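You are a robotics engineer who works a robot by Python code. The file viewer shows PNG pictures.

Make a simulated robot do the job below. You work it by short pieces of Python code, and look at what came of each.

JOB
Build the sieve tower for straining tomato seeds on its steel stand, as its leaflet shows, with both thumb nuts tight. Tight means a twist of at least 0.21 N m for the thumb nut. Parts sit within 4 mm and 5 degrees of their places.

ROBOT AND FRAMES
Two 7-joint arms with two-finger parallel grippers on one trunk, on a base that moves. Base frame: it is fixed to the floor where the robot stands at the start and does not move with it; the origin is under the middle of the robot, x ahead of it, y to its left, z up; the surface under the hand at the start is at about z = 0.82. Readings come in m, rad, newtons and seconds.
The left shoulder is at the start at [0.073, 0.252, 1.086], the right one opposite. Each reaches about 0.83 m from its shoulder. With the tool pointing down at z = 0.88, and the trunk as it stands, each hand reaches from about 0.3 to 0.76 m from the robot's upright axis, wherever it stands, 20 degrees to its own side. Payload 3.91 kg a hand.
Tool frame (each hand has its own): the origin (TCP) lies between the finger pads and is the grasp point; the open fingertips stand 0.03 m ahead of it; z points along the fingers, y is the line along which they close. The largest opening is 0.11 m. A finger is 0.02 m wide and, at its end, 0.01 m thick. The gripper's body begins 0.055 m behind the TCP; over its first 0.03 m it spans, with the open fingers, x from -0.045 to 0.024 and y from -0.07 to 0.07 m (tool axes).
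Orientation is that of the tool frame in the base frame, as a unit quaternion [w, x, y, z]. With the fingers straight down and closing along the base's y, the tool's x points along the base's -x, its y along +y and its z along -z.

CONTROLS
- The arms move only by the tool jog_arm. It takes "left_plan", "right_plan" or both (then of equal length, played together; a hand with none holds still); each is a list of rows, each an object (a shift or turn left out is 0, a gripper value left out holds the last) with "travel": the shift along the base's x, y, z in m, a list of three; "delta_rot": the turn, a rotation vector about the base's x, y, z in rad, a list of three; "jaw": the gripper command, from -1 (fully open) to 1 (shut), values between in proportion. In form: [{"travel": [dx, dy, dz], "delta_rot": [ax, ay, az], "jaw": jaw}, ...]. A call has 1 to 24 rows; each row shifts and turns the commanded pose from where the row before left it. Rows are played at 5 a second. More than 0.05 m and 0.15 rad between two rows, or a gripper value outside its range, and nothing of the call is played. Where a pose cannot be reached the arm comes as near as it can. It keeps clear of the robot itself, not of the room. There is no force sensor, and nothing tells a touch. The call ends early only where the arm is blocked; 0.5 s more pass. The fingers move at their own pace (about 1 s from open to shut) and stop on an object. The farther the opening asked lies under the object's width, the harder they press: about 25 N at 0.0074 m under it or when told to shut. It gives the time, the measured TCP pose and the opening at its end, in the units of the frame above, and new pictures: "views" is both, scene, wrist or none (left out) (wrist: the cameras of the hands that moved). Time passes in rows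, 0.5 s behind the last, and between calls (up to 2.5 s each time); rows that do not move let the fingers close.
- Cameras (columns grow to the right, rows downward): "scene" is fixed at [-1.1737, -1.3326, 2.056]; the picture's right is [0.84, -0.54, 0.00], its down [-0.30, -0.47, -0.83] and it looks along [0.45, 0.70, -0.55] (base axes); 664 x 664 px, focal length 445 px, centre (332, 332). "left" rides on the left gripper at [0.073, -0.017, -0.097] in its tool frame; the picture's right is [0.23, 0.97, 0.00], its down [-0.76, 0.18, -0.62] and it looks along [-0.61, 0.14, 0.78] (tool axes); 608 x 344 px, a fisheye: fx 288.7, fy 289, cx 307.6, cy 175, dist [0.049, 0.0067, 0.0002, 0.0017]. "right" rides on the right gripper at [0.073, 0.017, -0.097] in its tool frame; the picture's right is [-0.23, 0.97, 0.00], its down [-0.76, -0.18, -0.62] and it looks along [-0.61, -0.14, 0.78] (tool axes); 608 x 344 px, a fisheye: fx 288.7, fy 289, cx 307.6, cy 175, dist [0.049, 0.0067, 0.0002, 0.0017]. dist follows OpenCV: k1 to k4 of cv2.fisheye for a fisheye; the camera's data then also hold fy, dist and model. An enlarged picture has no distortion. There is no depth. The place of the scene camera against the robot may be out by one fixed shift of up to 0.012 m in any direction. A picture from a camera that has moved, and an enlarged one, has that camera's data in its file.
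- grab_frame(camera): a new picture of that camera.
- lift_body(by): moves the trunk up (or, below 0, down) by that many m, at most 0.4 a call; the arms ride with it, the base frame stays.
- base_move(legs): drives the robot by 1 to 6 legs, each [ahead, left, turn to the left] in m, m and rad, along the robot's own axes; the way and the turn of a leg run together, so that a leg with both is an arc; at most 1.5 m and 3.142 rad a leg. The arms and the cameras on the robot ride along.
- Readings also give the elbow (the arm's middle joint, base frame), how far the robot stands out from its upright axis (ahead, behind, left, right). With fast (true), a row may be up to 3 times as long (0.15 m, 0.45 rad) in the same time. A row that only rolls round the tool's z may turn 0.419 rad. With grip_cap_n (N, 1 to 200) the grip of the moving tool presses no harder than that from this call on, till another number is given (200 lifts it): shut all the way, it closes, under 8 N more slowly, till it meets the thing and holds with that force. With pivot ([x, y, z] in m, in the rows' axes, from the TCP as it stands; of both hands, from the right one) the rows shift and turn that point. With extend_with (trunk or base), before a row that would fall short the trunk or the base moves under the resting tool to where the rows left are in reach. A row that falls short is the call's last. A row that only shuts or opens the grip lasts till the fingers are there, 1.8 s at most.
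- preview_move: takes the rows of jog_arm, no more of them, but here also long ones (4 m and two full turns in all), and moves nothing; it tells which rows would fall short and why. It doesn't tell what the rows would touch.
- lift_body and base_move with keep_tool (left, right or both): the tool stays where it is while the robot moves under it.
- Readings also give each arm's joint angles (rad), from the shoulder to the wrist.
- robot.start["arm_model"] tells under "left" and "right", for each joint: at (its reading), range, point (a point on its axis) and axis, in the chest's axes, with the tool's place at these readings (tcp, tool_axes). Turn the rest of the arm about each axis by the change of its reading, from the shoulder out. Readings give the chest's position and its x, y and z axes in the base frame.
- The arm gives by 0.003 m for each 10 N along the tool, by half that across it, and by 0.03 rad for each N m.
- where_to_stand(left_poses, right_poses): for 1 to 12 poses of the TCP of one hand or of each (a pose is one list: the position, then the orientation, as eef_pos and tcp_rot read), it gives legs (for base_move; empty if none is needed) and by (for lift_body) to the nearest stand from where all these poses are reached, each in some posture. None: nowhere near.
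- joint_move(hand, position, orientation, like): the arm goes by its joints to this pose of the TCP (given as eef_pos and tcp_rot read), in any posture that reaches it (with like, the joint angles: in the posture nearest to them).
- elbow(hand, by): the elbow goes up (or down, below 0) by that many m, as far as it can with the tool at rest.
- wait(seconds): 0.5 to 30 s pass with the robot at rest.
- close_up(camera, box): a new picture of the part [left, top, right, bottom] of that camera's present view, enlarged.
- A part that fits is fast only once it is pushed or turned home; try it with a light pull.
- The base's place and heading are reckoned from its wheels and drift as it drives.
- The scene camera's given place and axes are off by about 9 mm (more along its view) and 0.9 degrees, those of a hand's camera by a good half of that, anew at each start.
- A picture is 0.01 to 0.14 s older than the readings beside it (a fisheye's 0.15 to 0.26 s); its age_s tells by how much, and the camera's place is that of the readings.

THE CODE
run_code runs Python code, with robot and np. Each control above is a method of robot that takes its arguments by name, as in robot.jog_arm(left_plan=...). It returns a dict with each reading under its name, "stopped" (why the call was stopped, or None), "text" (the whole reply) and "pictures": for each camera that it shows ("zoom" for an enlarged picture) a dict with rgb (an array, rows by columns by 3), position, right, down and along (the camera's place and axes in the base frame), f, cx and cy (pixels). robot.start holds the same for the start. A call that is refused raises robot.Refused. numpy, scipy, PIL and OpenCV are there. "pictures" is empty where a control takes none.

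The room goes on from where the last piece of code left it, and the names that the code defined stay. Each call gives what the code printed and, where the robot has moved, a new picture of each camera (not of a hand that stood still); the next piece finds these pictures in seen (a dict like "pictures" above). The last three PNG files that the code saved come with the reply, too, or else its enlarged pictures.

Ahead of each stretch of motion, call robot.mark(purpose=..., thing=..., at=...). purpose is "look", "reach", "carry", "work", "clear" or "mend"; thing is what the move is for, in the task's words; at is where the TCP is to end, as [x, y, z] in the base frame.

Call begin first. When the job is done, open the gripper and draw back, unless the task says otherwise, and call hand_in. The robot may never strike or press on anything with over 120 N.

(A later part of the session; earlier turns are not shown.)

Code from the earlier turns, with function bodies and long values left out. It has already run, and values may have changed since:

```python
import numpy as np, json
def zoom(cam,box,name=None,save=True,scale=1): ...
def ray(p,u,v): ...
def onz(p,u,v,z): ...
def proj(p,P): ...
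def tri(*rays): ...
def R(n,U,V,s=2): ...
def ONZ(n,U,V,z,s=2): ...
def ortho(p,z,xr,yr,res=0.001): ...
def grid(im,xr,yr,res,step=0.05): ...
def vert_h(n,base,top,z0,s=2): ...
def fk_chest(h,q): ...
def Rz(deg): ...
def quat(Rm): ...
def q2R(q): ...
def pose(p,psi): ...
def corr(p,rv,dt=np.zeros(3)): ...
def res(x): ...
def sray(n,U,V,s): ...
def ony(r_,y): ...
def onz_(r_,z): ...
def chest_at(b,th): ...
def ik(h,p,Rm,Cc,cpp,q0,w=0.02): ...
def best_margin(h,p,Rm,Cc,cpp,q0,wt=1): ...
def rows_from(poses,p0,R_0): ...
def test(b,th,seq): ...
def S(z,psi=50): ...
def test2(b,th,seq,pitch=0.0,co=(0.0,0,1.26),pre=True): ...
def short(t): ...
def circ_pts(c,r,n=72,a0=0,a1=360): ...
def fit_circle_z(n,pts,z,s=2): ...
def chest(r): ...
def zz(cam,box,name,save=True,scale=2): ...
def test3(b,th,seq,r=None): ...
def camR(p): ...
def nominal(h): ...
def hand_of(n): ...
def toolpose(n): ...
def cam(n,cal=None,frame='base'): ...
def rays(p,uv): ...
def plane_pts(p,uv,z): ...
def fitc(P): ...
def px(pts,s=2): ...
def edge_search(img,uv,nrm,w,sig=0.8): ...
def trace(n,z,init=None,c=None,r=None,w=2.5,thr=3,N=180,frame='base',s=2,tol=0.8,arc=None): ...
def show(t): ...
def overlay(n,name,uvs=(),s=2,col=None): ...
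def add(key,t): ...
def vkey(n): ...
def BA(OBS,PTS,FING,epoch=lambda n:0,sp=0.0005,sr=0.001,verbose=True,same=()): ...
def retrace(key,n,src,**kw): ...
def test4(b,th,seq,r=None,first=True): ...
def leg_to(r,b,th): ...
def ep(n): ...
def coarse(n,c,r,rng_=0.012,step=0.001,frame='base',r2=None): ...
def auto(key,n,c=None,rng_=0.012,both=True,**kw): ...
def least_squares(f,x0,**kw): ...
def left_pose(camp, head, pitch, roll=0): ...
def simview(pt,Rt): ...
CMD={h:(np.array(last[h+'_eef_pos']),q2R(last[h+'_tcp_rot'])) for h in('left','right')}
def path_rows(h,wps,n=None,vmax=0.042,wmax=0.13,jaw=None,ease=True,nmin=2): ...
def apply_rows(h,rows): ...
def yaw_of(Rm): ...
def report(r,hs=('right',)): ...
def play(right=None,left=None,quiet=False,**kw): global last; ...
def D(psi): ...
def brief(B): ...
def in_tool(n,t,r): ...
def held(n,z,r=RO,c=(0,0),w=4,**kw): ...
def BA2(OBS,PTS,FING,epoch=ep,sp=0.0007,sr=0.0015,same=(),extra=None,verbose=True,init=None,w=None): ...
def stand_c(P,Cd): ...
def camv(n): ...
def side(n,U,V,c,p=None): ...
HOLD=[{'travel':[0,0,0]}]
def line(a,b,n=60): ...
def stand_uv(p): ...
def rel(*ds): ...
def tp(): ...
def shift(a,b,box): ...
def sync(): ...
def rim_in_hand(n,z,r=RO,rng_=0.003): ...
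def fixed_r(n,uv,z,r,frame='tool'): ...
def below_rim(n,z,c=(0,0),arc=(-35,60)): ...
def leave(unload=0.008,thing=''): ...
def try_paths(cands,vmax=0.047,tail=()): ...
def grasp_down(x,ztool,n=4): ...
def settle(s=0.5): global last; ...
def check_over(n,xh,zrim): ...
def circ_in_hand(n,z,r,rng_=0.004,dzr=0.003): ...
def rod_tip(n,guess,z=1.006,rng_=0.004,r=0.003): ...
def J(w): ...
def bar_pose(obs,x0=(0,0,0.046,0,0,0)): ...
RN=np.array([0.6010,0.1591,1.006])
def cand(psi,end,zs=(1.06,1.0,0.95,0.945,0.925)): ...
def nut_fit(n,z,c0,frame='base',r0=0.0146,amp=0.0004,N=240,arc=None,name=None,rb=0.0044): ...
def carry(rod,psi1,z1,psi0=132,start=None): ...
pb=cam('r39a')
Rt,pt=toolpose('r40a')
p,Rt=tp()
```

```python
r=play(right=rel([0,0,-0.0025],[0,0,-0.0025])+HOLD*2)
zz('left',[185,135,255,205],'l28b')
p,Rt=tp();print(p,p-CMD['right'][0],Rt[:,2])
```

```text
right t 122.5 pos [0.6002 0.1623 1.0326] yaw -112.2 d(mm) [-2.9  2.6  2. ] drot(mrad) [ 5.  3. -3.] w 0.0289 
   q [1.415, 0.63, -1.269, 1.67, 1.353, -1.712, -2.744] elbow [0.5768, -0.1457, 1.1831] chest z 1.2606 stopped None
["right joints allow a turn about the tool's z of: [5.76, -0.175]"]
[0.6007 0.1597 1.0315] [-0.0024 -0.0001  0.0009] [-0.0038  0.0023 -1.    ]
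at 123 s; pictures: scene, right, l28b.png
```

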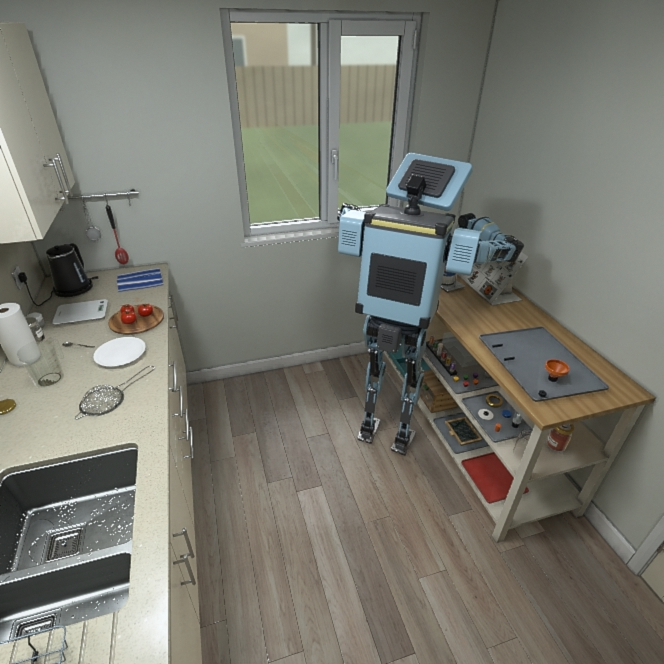

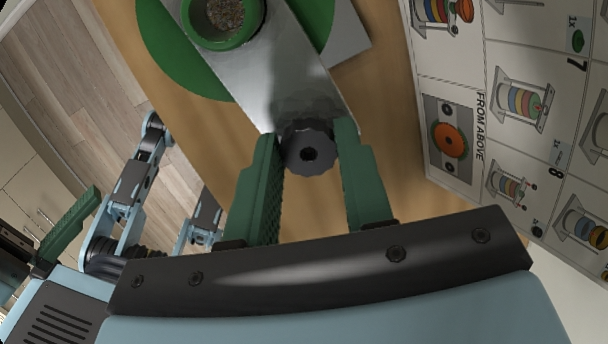

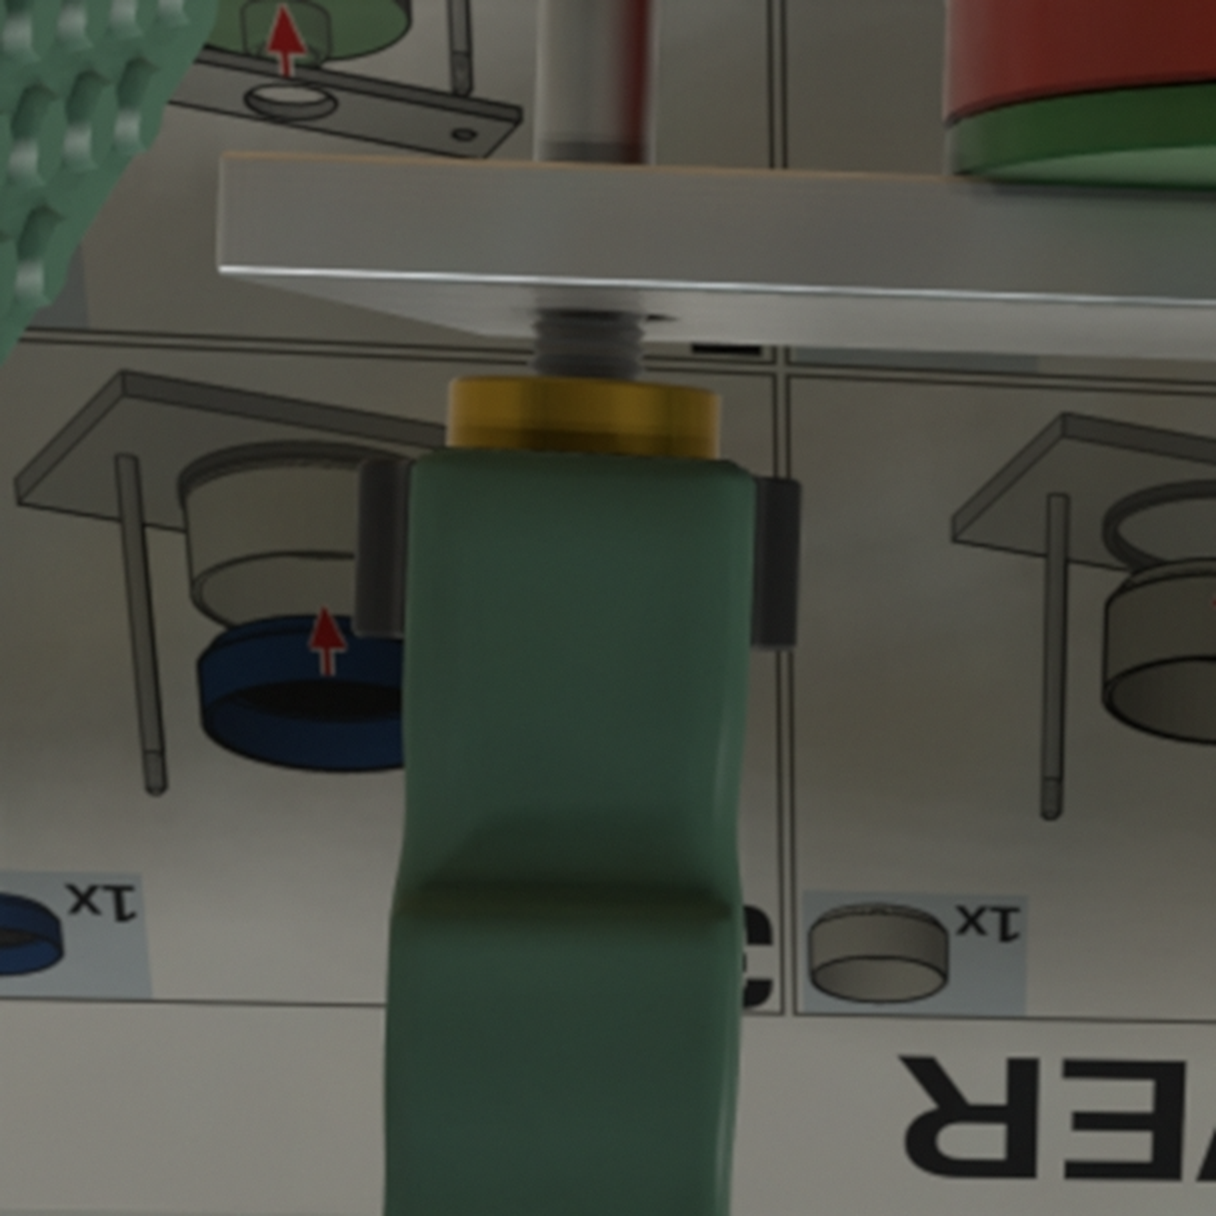

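```python
r=play(right=rel([0,0,-0.002],[0,0,-0.002])+HOLD*2)
zz('left',[185,135,255,205],'l29b')
p,Rt=tp();print(p,p-CMD['right'][0],Rt[:,2])
```

```text
right t 123.4 pos [0.6002 0.1622 1.0326] yaw -112.2 d(mm) [-2.9  2.5  6. ] drot(mrad) [ 4.  5. -3.] w 0.0289 
   q [1.412, 0.63, -1.269, 1.667, 1.351, -1.71, -2.749] elbow [0.5768, -0.1457, 1.1831] chest z 1.2597 stopped None
["right joints allow a turn about the tool's z of: [5.76, -0.175]"]
[0.6007 0.1596 1.0314] [-0.0025 -0.0001  0.0048] [-0.0037  0.0038 -1.    ]
at 123 s; pictures: scene, l29b.png
```

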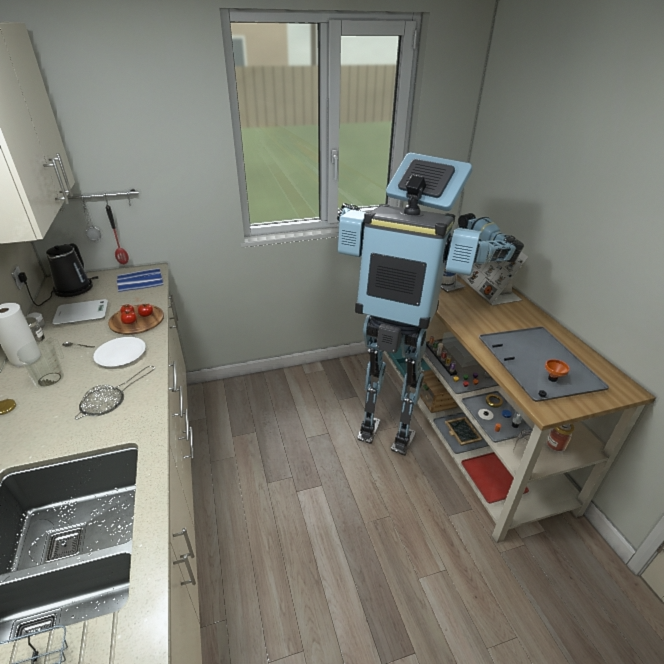

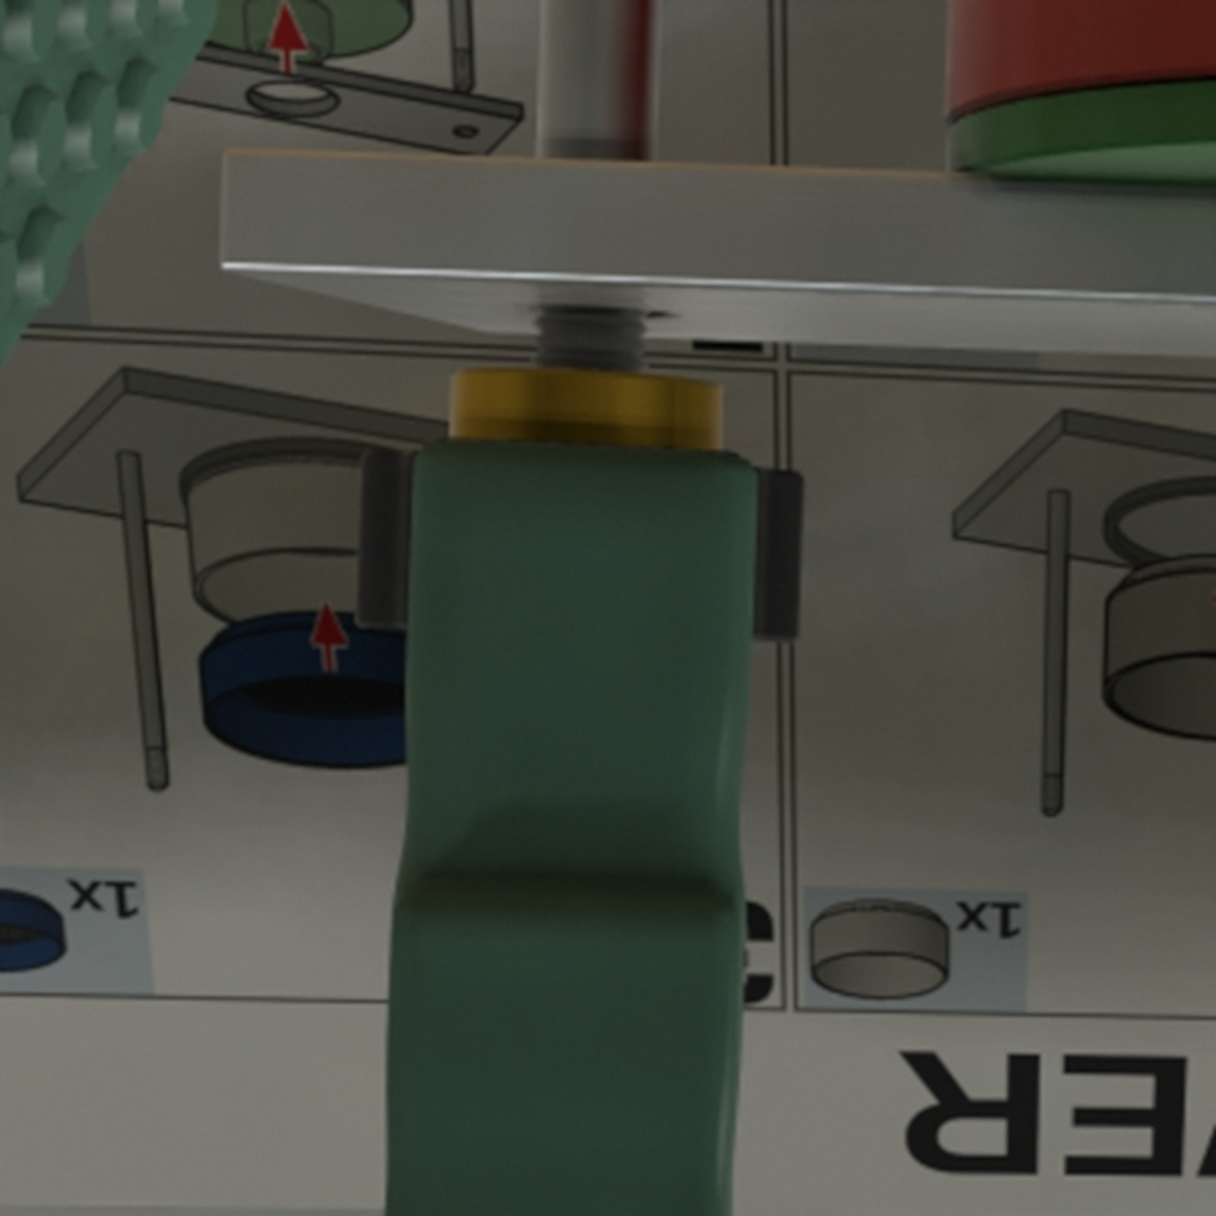

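```python
def roll(total,step=0.41,ease=True):
    n=int(np.ceil(abs(total)/step+(0.9 if ease else 0)));v=np.ones(n)
    if ease and n>=3: v[0]=0.55;v[-1]=0.55
    v=v/v.sum()*total
    return [{'delta_rot':[0,0,float(a)]} for a in v]
rows=roll(-5.6);print(len(rows),rows[1])
pv=robot.preview_move(right_plan=rows)['text'];print(pv)
if pv.startswith('every'):
    robot.mark(purpose='work',thing='first thumb nut',at=[0.601,0.160,1.030])
    r=play(right=rows+HOLD)
    zz('right',[220,50,400,230],'r41a');zz('left',[185,135,255,205],'l30b')
    p,Rt=tp();print(p,p-CMD['right'][0],Rt[:,2])
```

```text
15 {'delta_rot': [0, 0, -0.3971631205673758]}
every row is in reach
right t 126.9 pos [0.6002 0.1606 1.0317] yaw -72.6 d(mm) [-2.9  0.9  5.1] drot(mrad) [7. 2. 5.] w 0.0289 
   q [1.281, 0.588, -1.086, 1.669, 1.241, -1.824, 2.812] elbow [0.561, -0.1405, 1.1505] chest z 1.2598 stopped None
["right joints allow a turn about the tool's z of: [0.175, -5.76]"]
[0.6003 0.1594 1.0292] [-0.0028 -0.0003  0.0026] [-0.0051  0.0065 -1.    ]
at 127 s; pictures: scene, right, r41a.png, l30b.png
```

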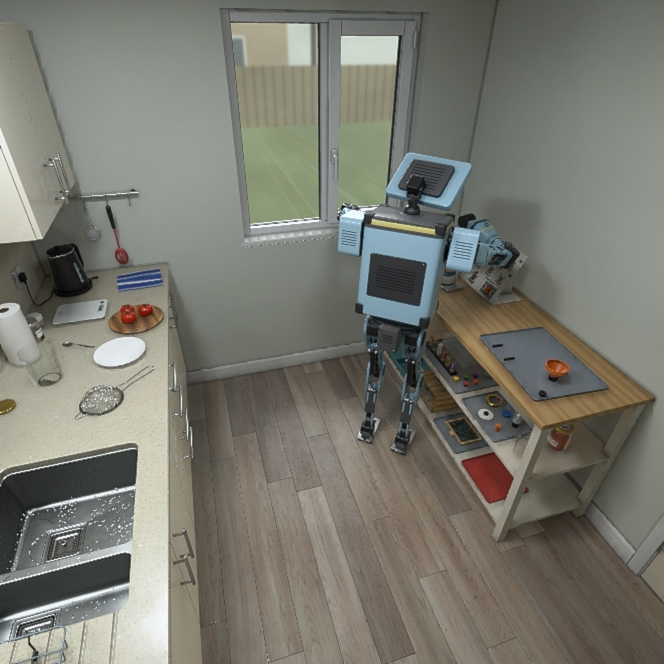

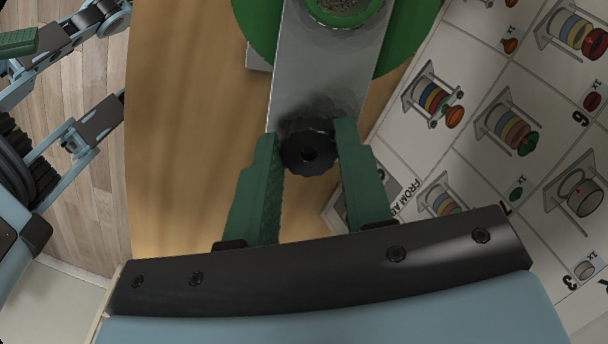

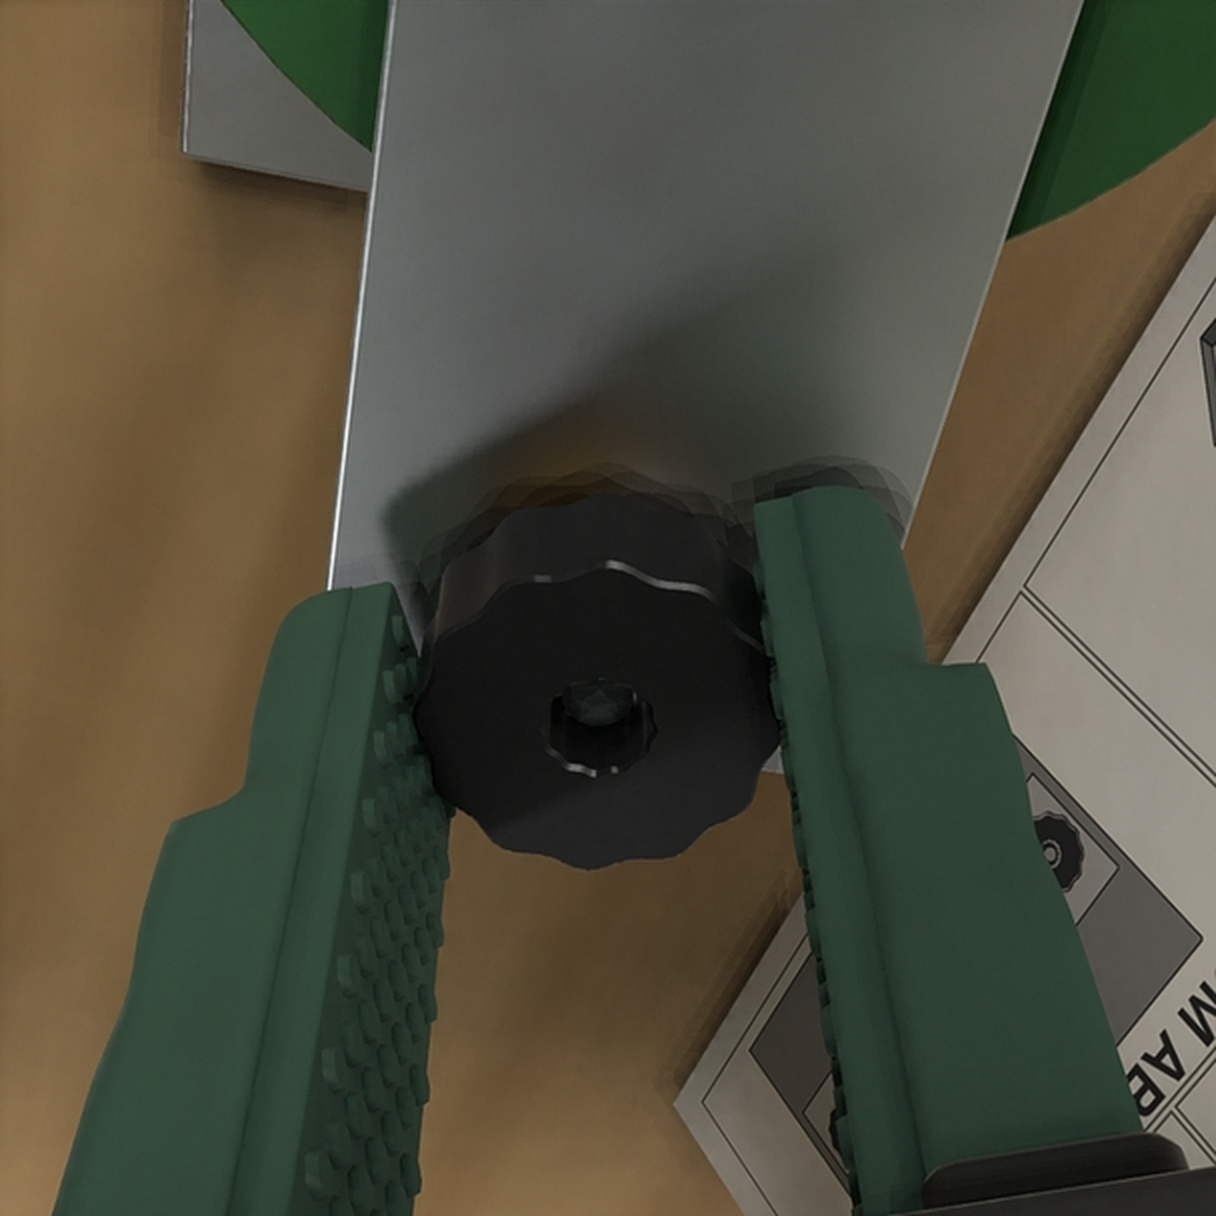

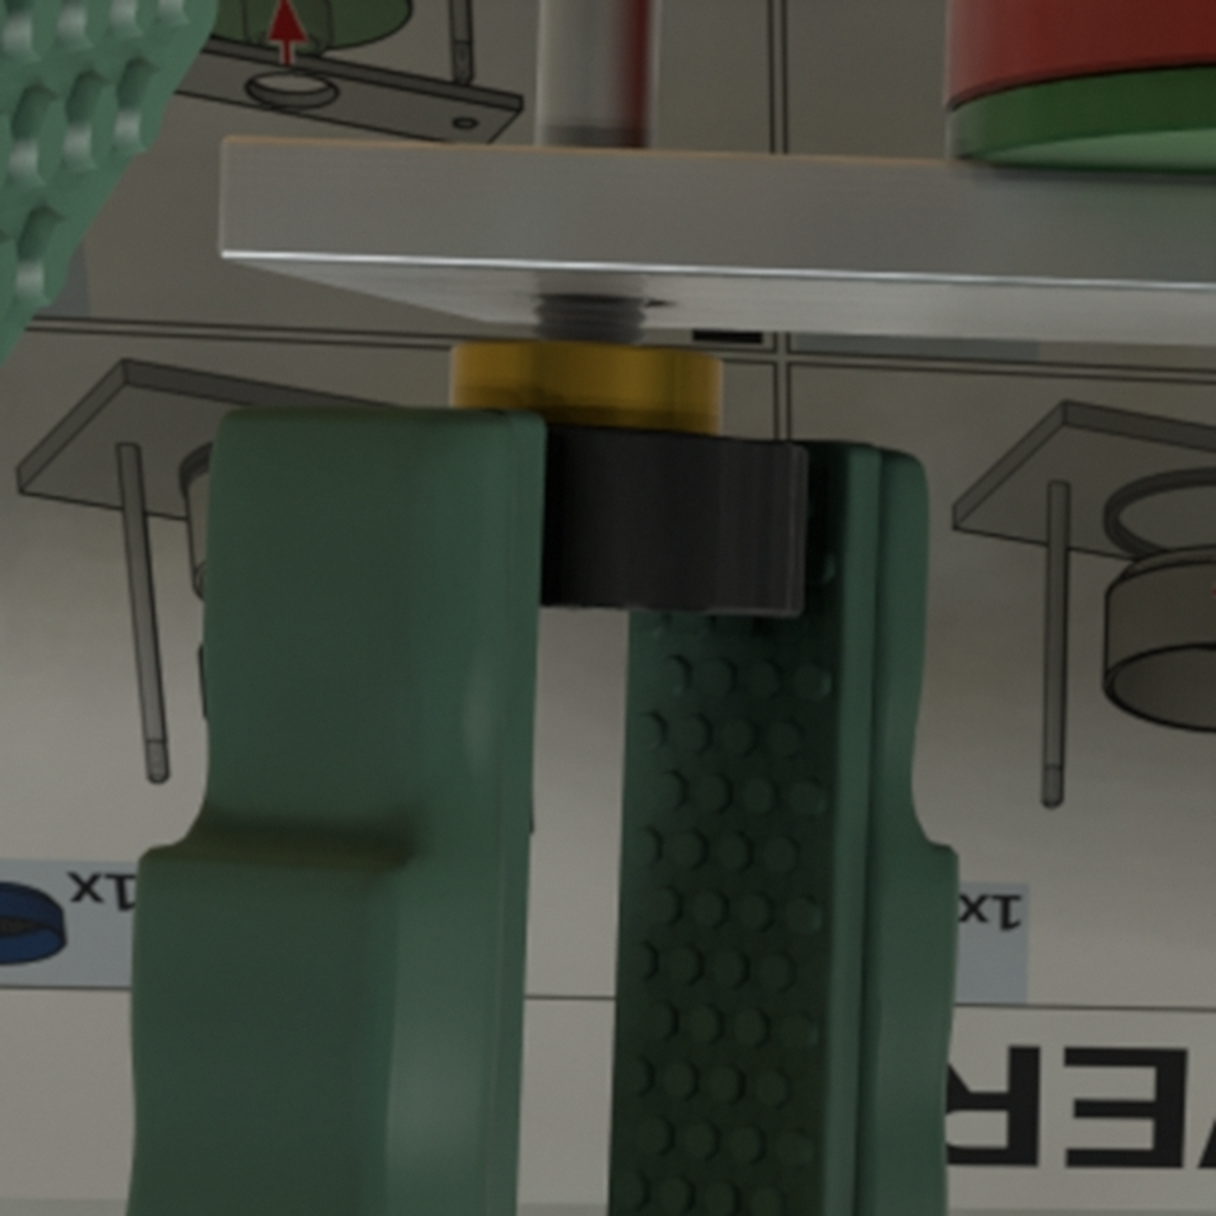

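```python
ST=np.radians(330)
rows=[{'jaw':J(0.042)}]+[{'travel':[-0.001,0,0],'delta_rot':[0,0,0.14]}]+roll(ST-0.14-0.2,ease=False)+[{'delta_rot':[0,0,0.2]}]
pv=robot.preview_move(right_plan=rows)['text'];print(len(rows),pv)
if pv.startswith('every'):
    robot.mark(purpose='work',thing='first thumb nut',at=[0.601,0.160,1.027])
    r=play(right=rows+HOLD)
    zz('right',[220,50,400,230],'r42a');zz('left',[185,135,255,205],'l31b')
    p,Rt=tp();print(p,p-CMD['right'][0],Rt[:,2])
```

```text
17 every row is in reach
right t 130.9 pos [0.6034 0.1577 1.0286] yaw -102.8 d(mm) [ 1.3 -2.   2. ] drot(mrad) [-2.  6.  1.] w 0.0421 
   q [1.529, 0.653, -1.443, 1.667, 1.436, -1.604, -2.896] elbow [0.5821, -0.1514, 1.2123] chest z 1.2599 stopped None
["right joints allow a turn about the tool's z of: [5.934, 0.0]"]
[0.6018 0.1575 1.0261] [-0.0003 -0.0022 -0.0005] [-0.004   0.0009 -1.    ]
at 131 s; pictures: scene, right, r42a.png, l31b.png
```

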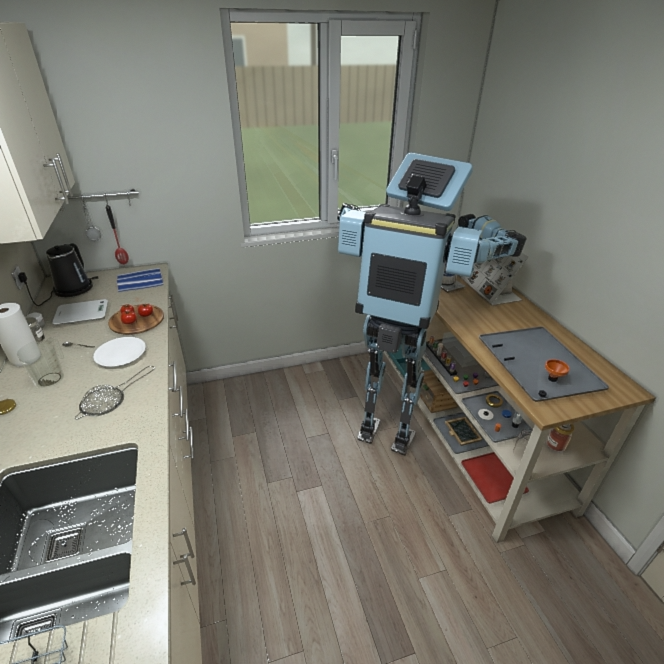

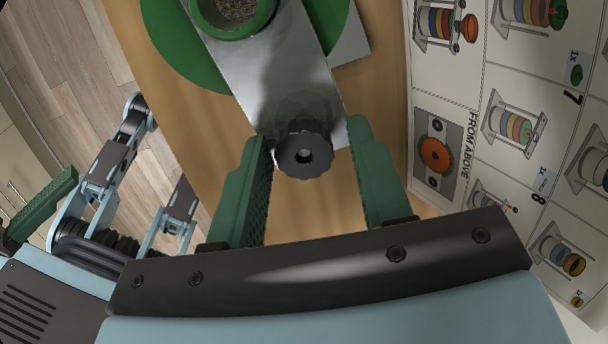

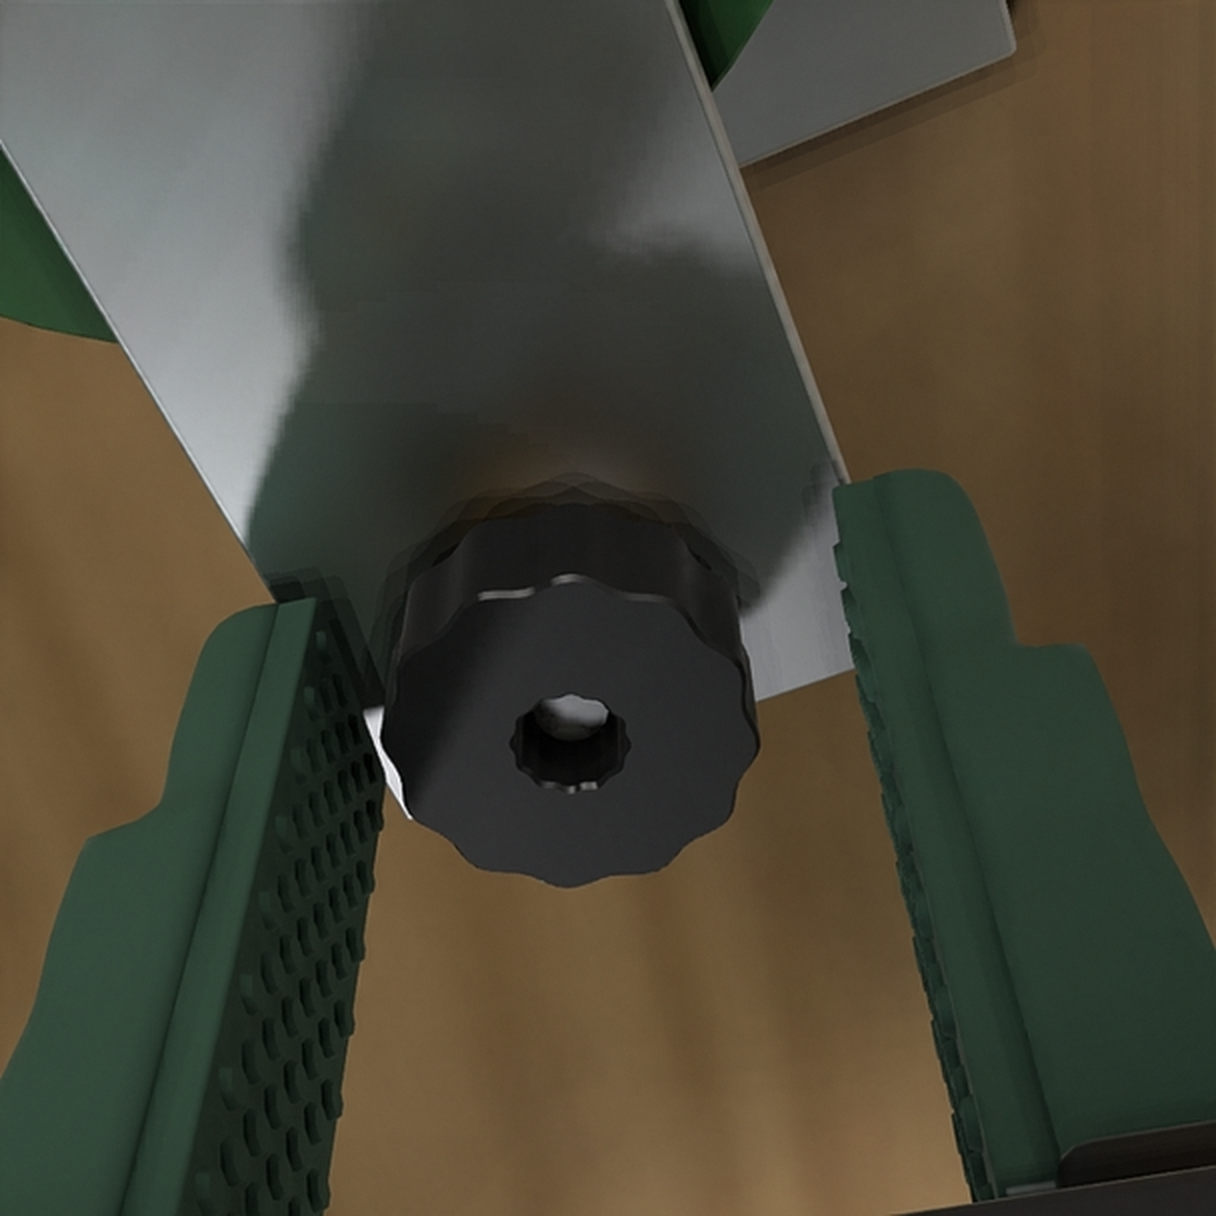

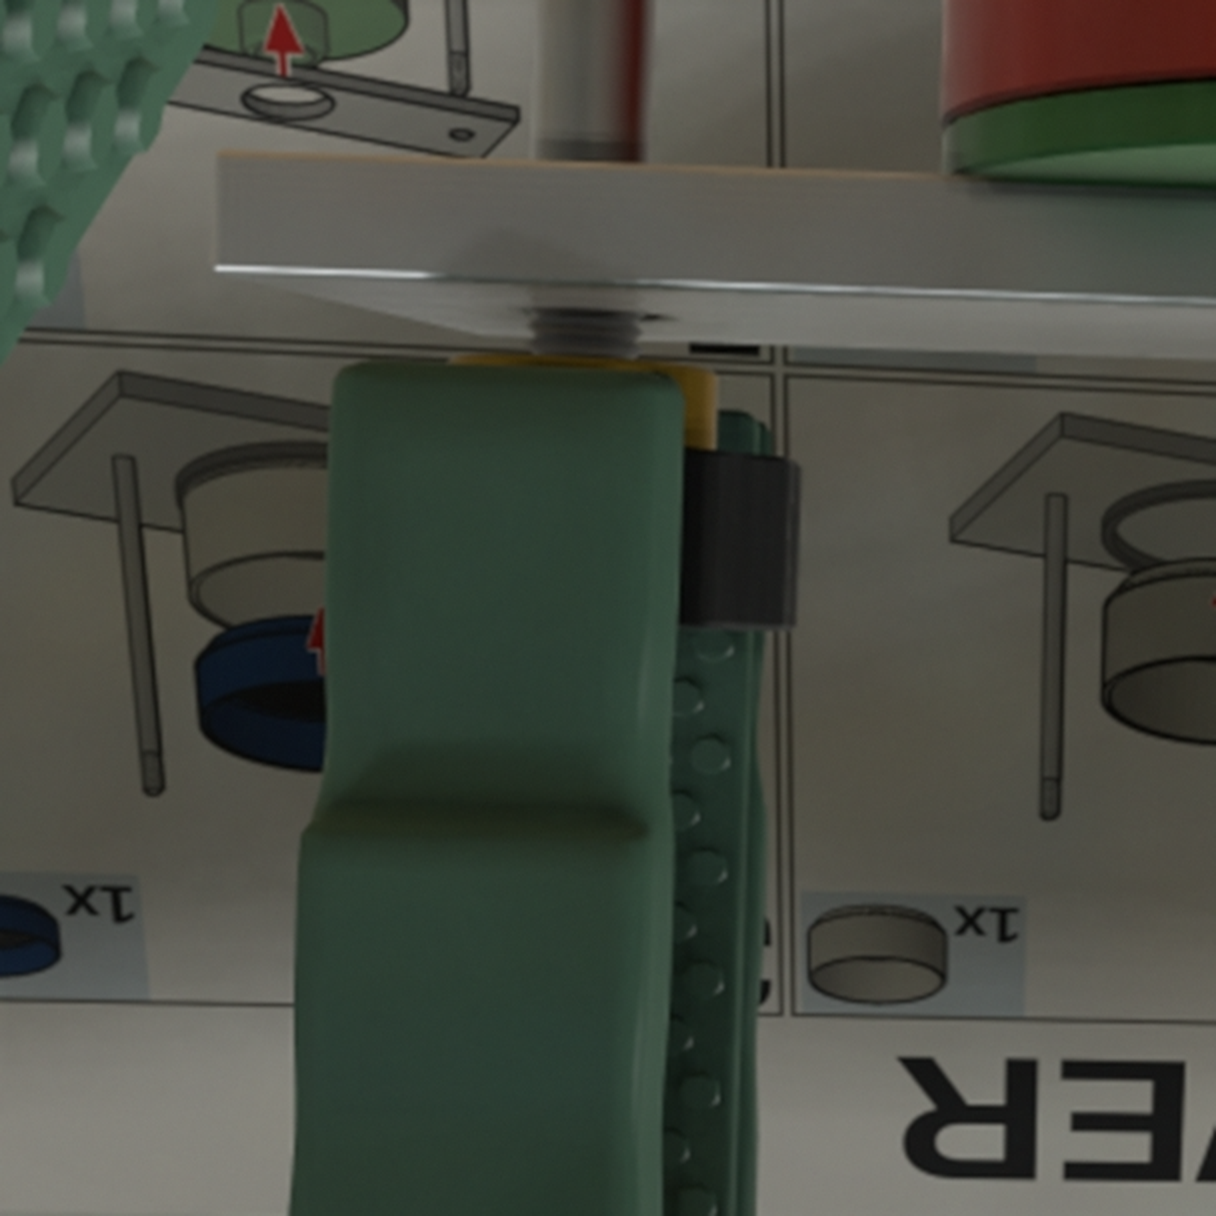

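```python
rows=rel([-0.0009,0.0016,0.0005])+[{'jaw':1.0}]+roll(-ST)
robot.mark(purpose='work',thing='first thumb nut',at=[0.601,0.160,1.026])
r=play(right=rows+HOLD)
zz('right',[220,50,400,230],'r43a');zz('left',[185,135,255,205],'l32b')
p,Rt=tp();print(p,p-CMD['right'][0],Rt[:,2])
```

```text
right t 134.9 pos [0.5999 0.1617 1.0262] yaw -72.8 d(mm) [-1.3  0.4 -0.9] drot(mrad) [1. 4. 0.] w 0.029 
   q [1.271, 0.579, -1.077, 1.665, 1.229, -1.833, 2.815] elbow [0.5665, -0.1373, 1.1475] chest z 1.2598 stopped None
["right joints allow a turn about the tool's z of: [0.175, -5.76]"]
[0.6009 0.1606 1.0256] [-0.0004 -0.0007 -0.0015] [-0.0058  0.0023 -1.    ]
at 135 s; pictures: scene, right, r43a.png, l32b.png
```

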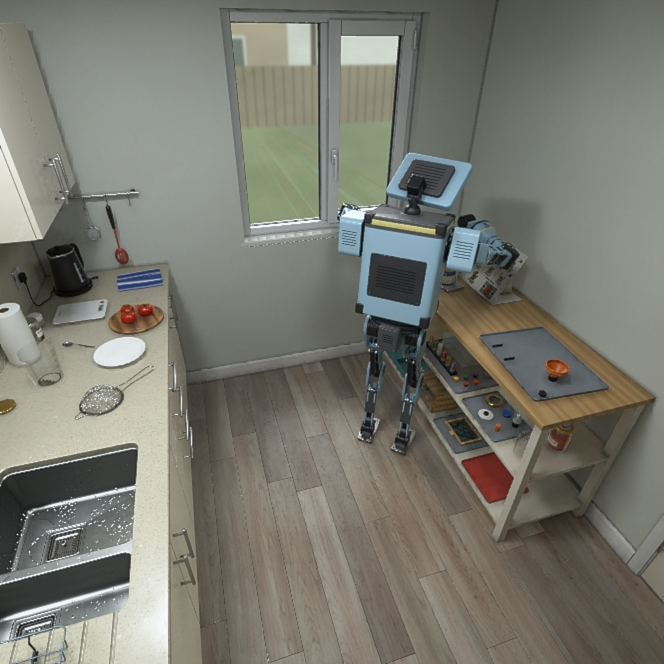

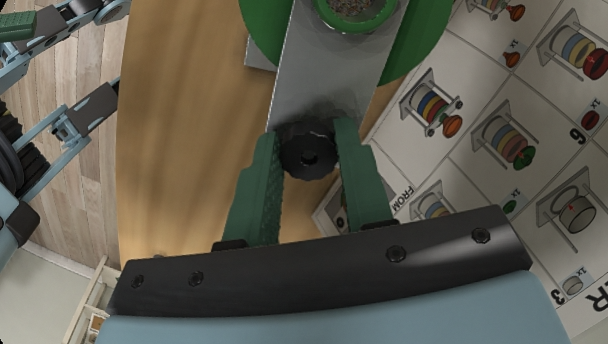

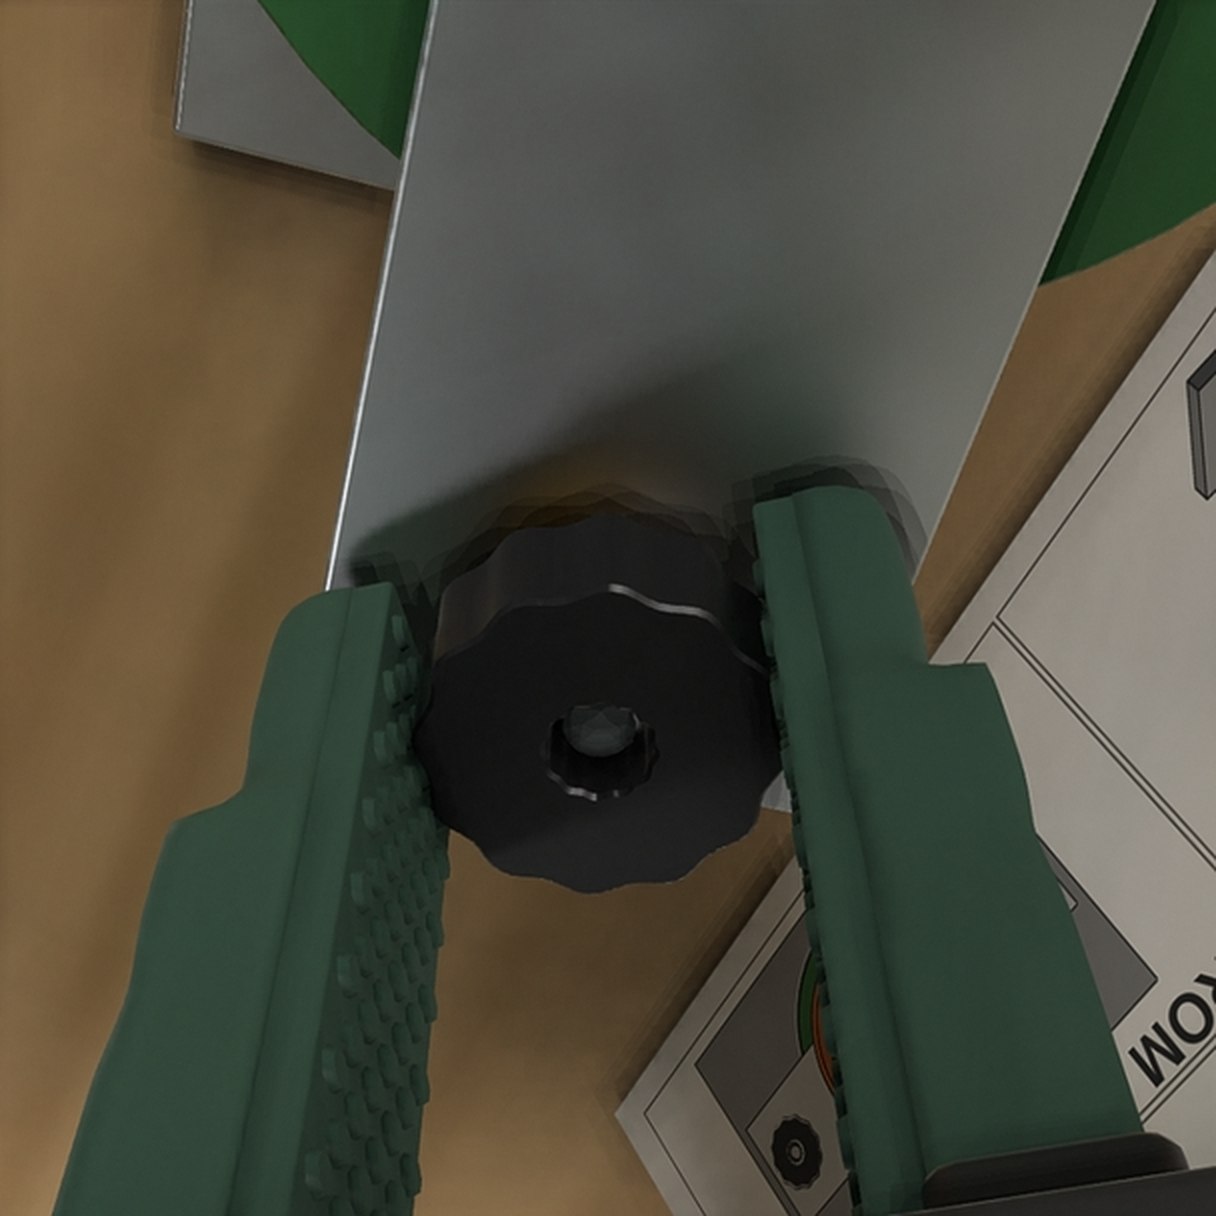

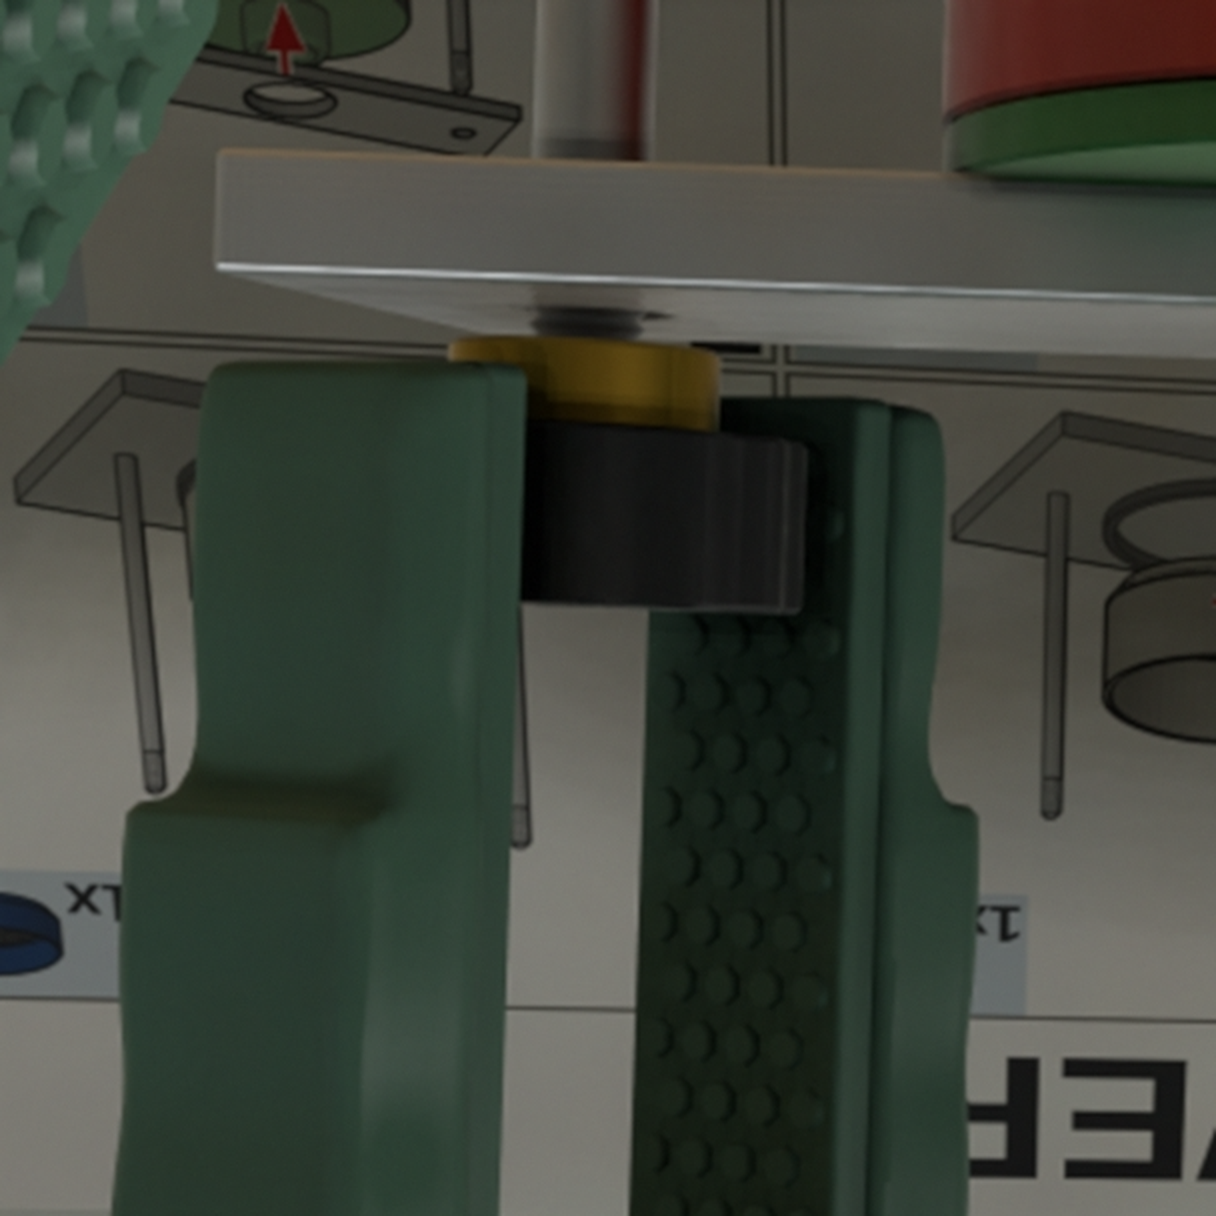

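```python
def regrip(ang=ST,trim=None):
    rows=[{'jaw':J(0.042)}]
    if trim is None: rows+=roll(ang)
    else: rows+=[{'travel':[float(v) for v in trim],'delta_rot':[0,0,0.14]}]+roll(ang-0.14-0.2,ease=False)+[{'delta_rot':[0,0,0.2]}]
    return play(right=rows+[{'jaw':1.0}],quiet=True)
robot.mark(purpose='work',thing='first thumb nut',at=[0.601,0.160,1.026])
r=regrip();report(r)
r=play(right=roll(-ST)+HOLD*2)
zz('right',[220,50,400,230],'r44a',save=False);zz('left',[185,135,255,205],'l33b')
p,Rt=tp();print(p,p-CMD['right'][0],Rt[:,2])
```

```text
right t 139.6 pos [0.5995 0.1615 1.0272] yaw -102.8 d(mm) [-1.7  0.2  0.1] drot(mrad) [0. 3. 2.] w 0.029 
   q [1.529, 0.649, -1.442, 1.67, 1.435, -1.607, -2.889] elbow [0.5835, -0.1474, 1.2099] chest z 1.2597 stopped None
["right joints allow a turn about the tool's z of: [5.934, 0.0]"]
right t 143.2 pos [0.6004 0.1609 1.028 ] yaw -73.0 d(mm) [-0.8 -0.4  0.9] drot(mrad) [ 2.  3. -3.] w 0.029 
   q [1.286, 0.588, -1.101, 1.669, 1.243, -1.817, 2.824] elbow [0.5674, -0.1372, 1.1514] chest z 1.2598 stopped None
["right joints allow a turn about the tool's z of: [0.175, -5.76]"]
[0.6009 0.1602 1.0253] [-0.0003 -0.0011 -0.0019] [-0.0049  0.0044 -1.    ]
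at 143 s; pictures: scene, l33b.png
```

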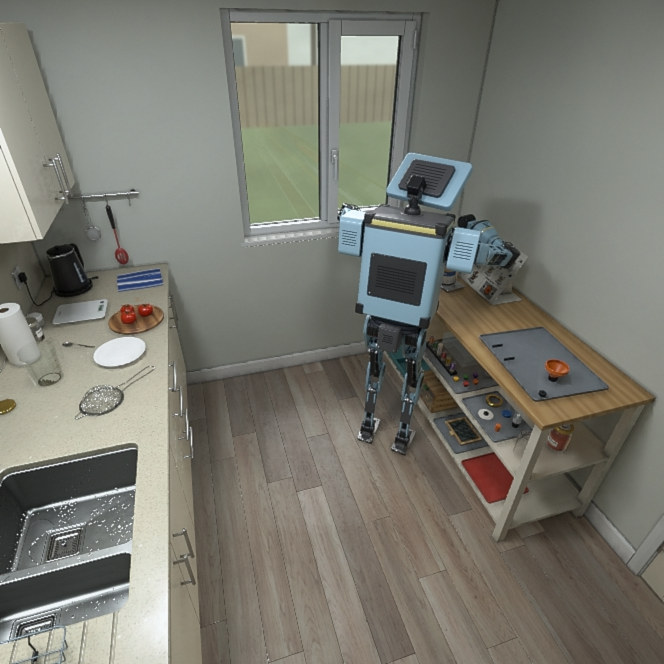

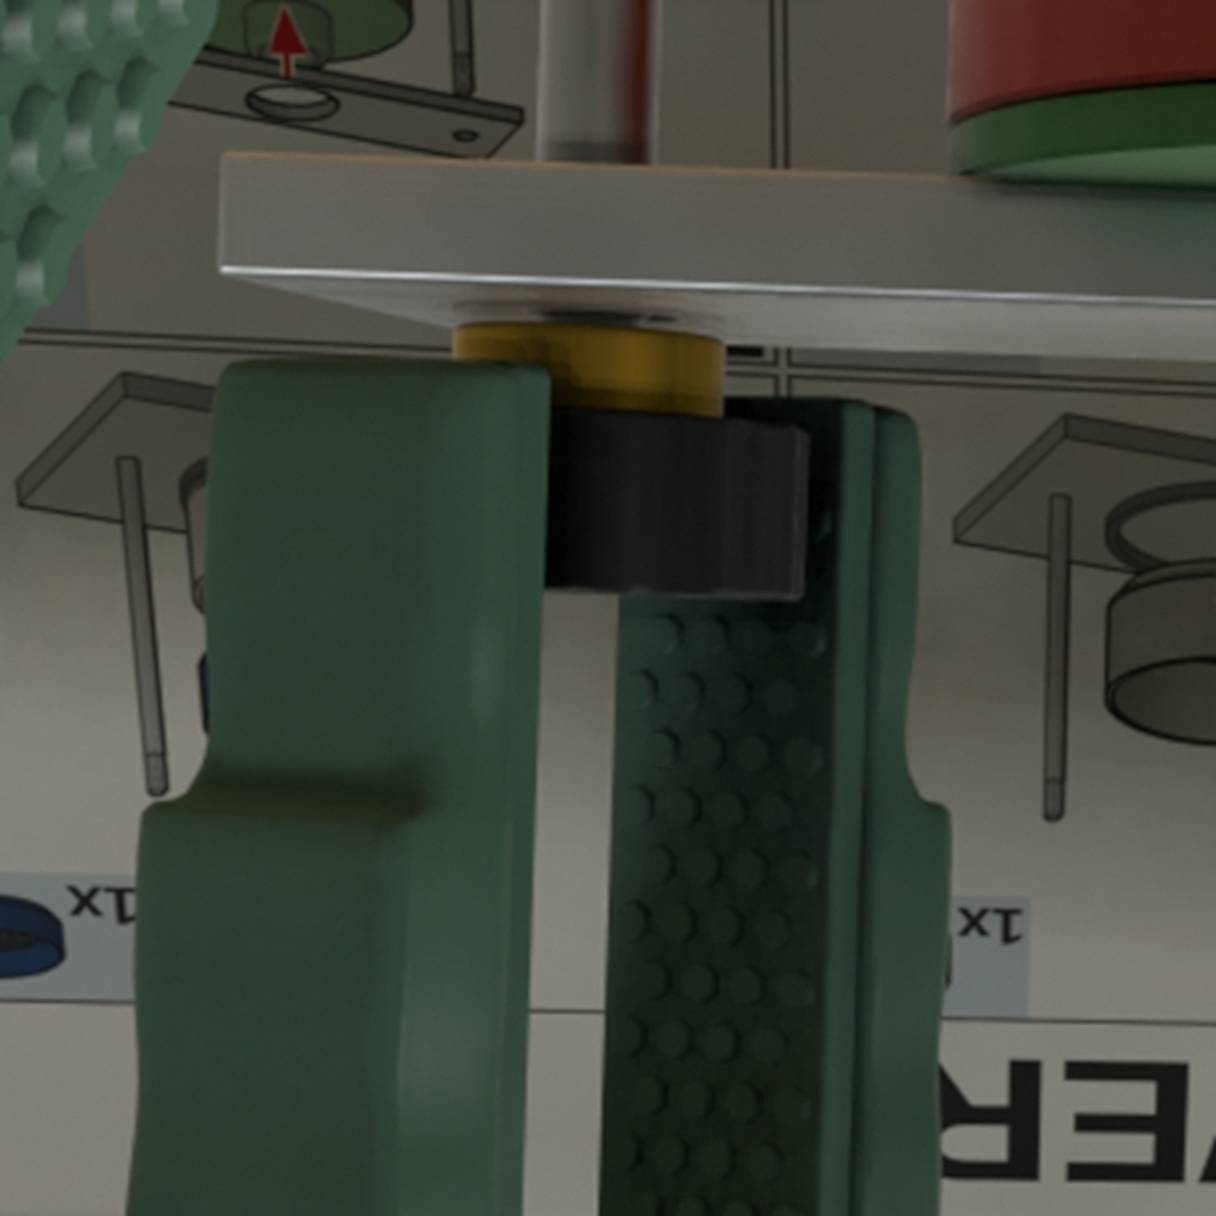

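```python
zz('left',[190,110,390,220],'l33w',save=False)
robot.mark(purpose='work',thing='first thumb nut',at=[0.601,0.160,1.026])
r=regrip();report(r)
r=play(right=roll(-np.radians(270))+HOLD*2)
zz('right',[220,50,400,230],'r45a');zz('left',[185,135,255,205],'l34b');zz('left',[190,110,390,220],'l34w')
p,Rt=tp();print(p,p-CMD['right'][0],Rt[:,2],yaw_of(Rt)-yaw_of(CMD['right'][1]))
```

```text
right t 147.8 pos [0.601  0.1624 1.027 ] yaw -102.9 d(mm) [-0.2  1.1 -0.1] drot(mrad) [-4.  2. -1.] w 0.029 
   q [1.531, 0.644, -1.445, 1.663, 1.435, -1.607, -2.887] elbow [0.581, -0.1484, 1.2122] chest z 1.2598 stopped None
["right joints allow a turn about the tool's z of: [5.934, 0.0]"]
right t 151.0 pos [0.5994 0.1616 1.0263] yaw -13.1 d(mm) [-1.8  0.3 -0.8] drot(mrad) [-4.  4. -4.] w 0.029 
   q [1.349, 0.607, -1.194, 1.665, 1.299, -1.763, 1.796] elbow [0.5732, -0.1407, 1.1664] chest z 1.2598 stopped None
["right joints allow a turn about the tool's z of: [1.222, -4.712]"]
[0.5997 0.1592 1.0245] [-0.0015 -0.0021 -0.0026] [-0.0065 -0.0029 -1.    ] -0.11255443921280239
at 151 s; pictures: scene, right, r45a.png, l34b.png, l34w.png
```

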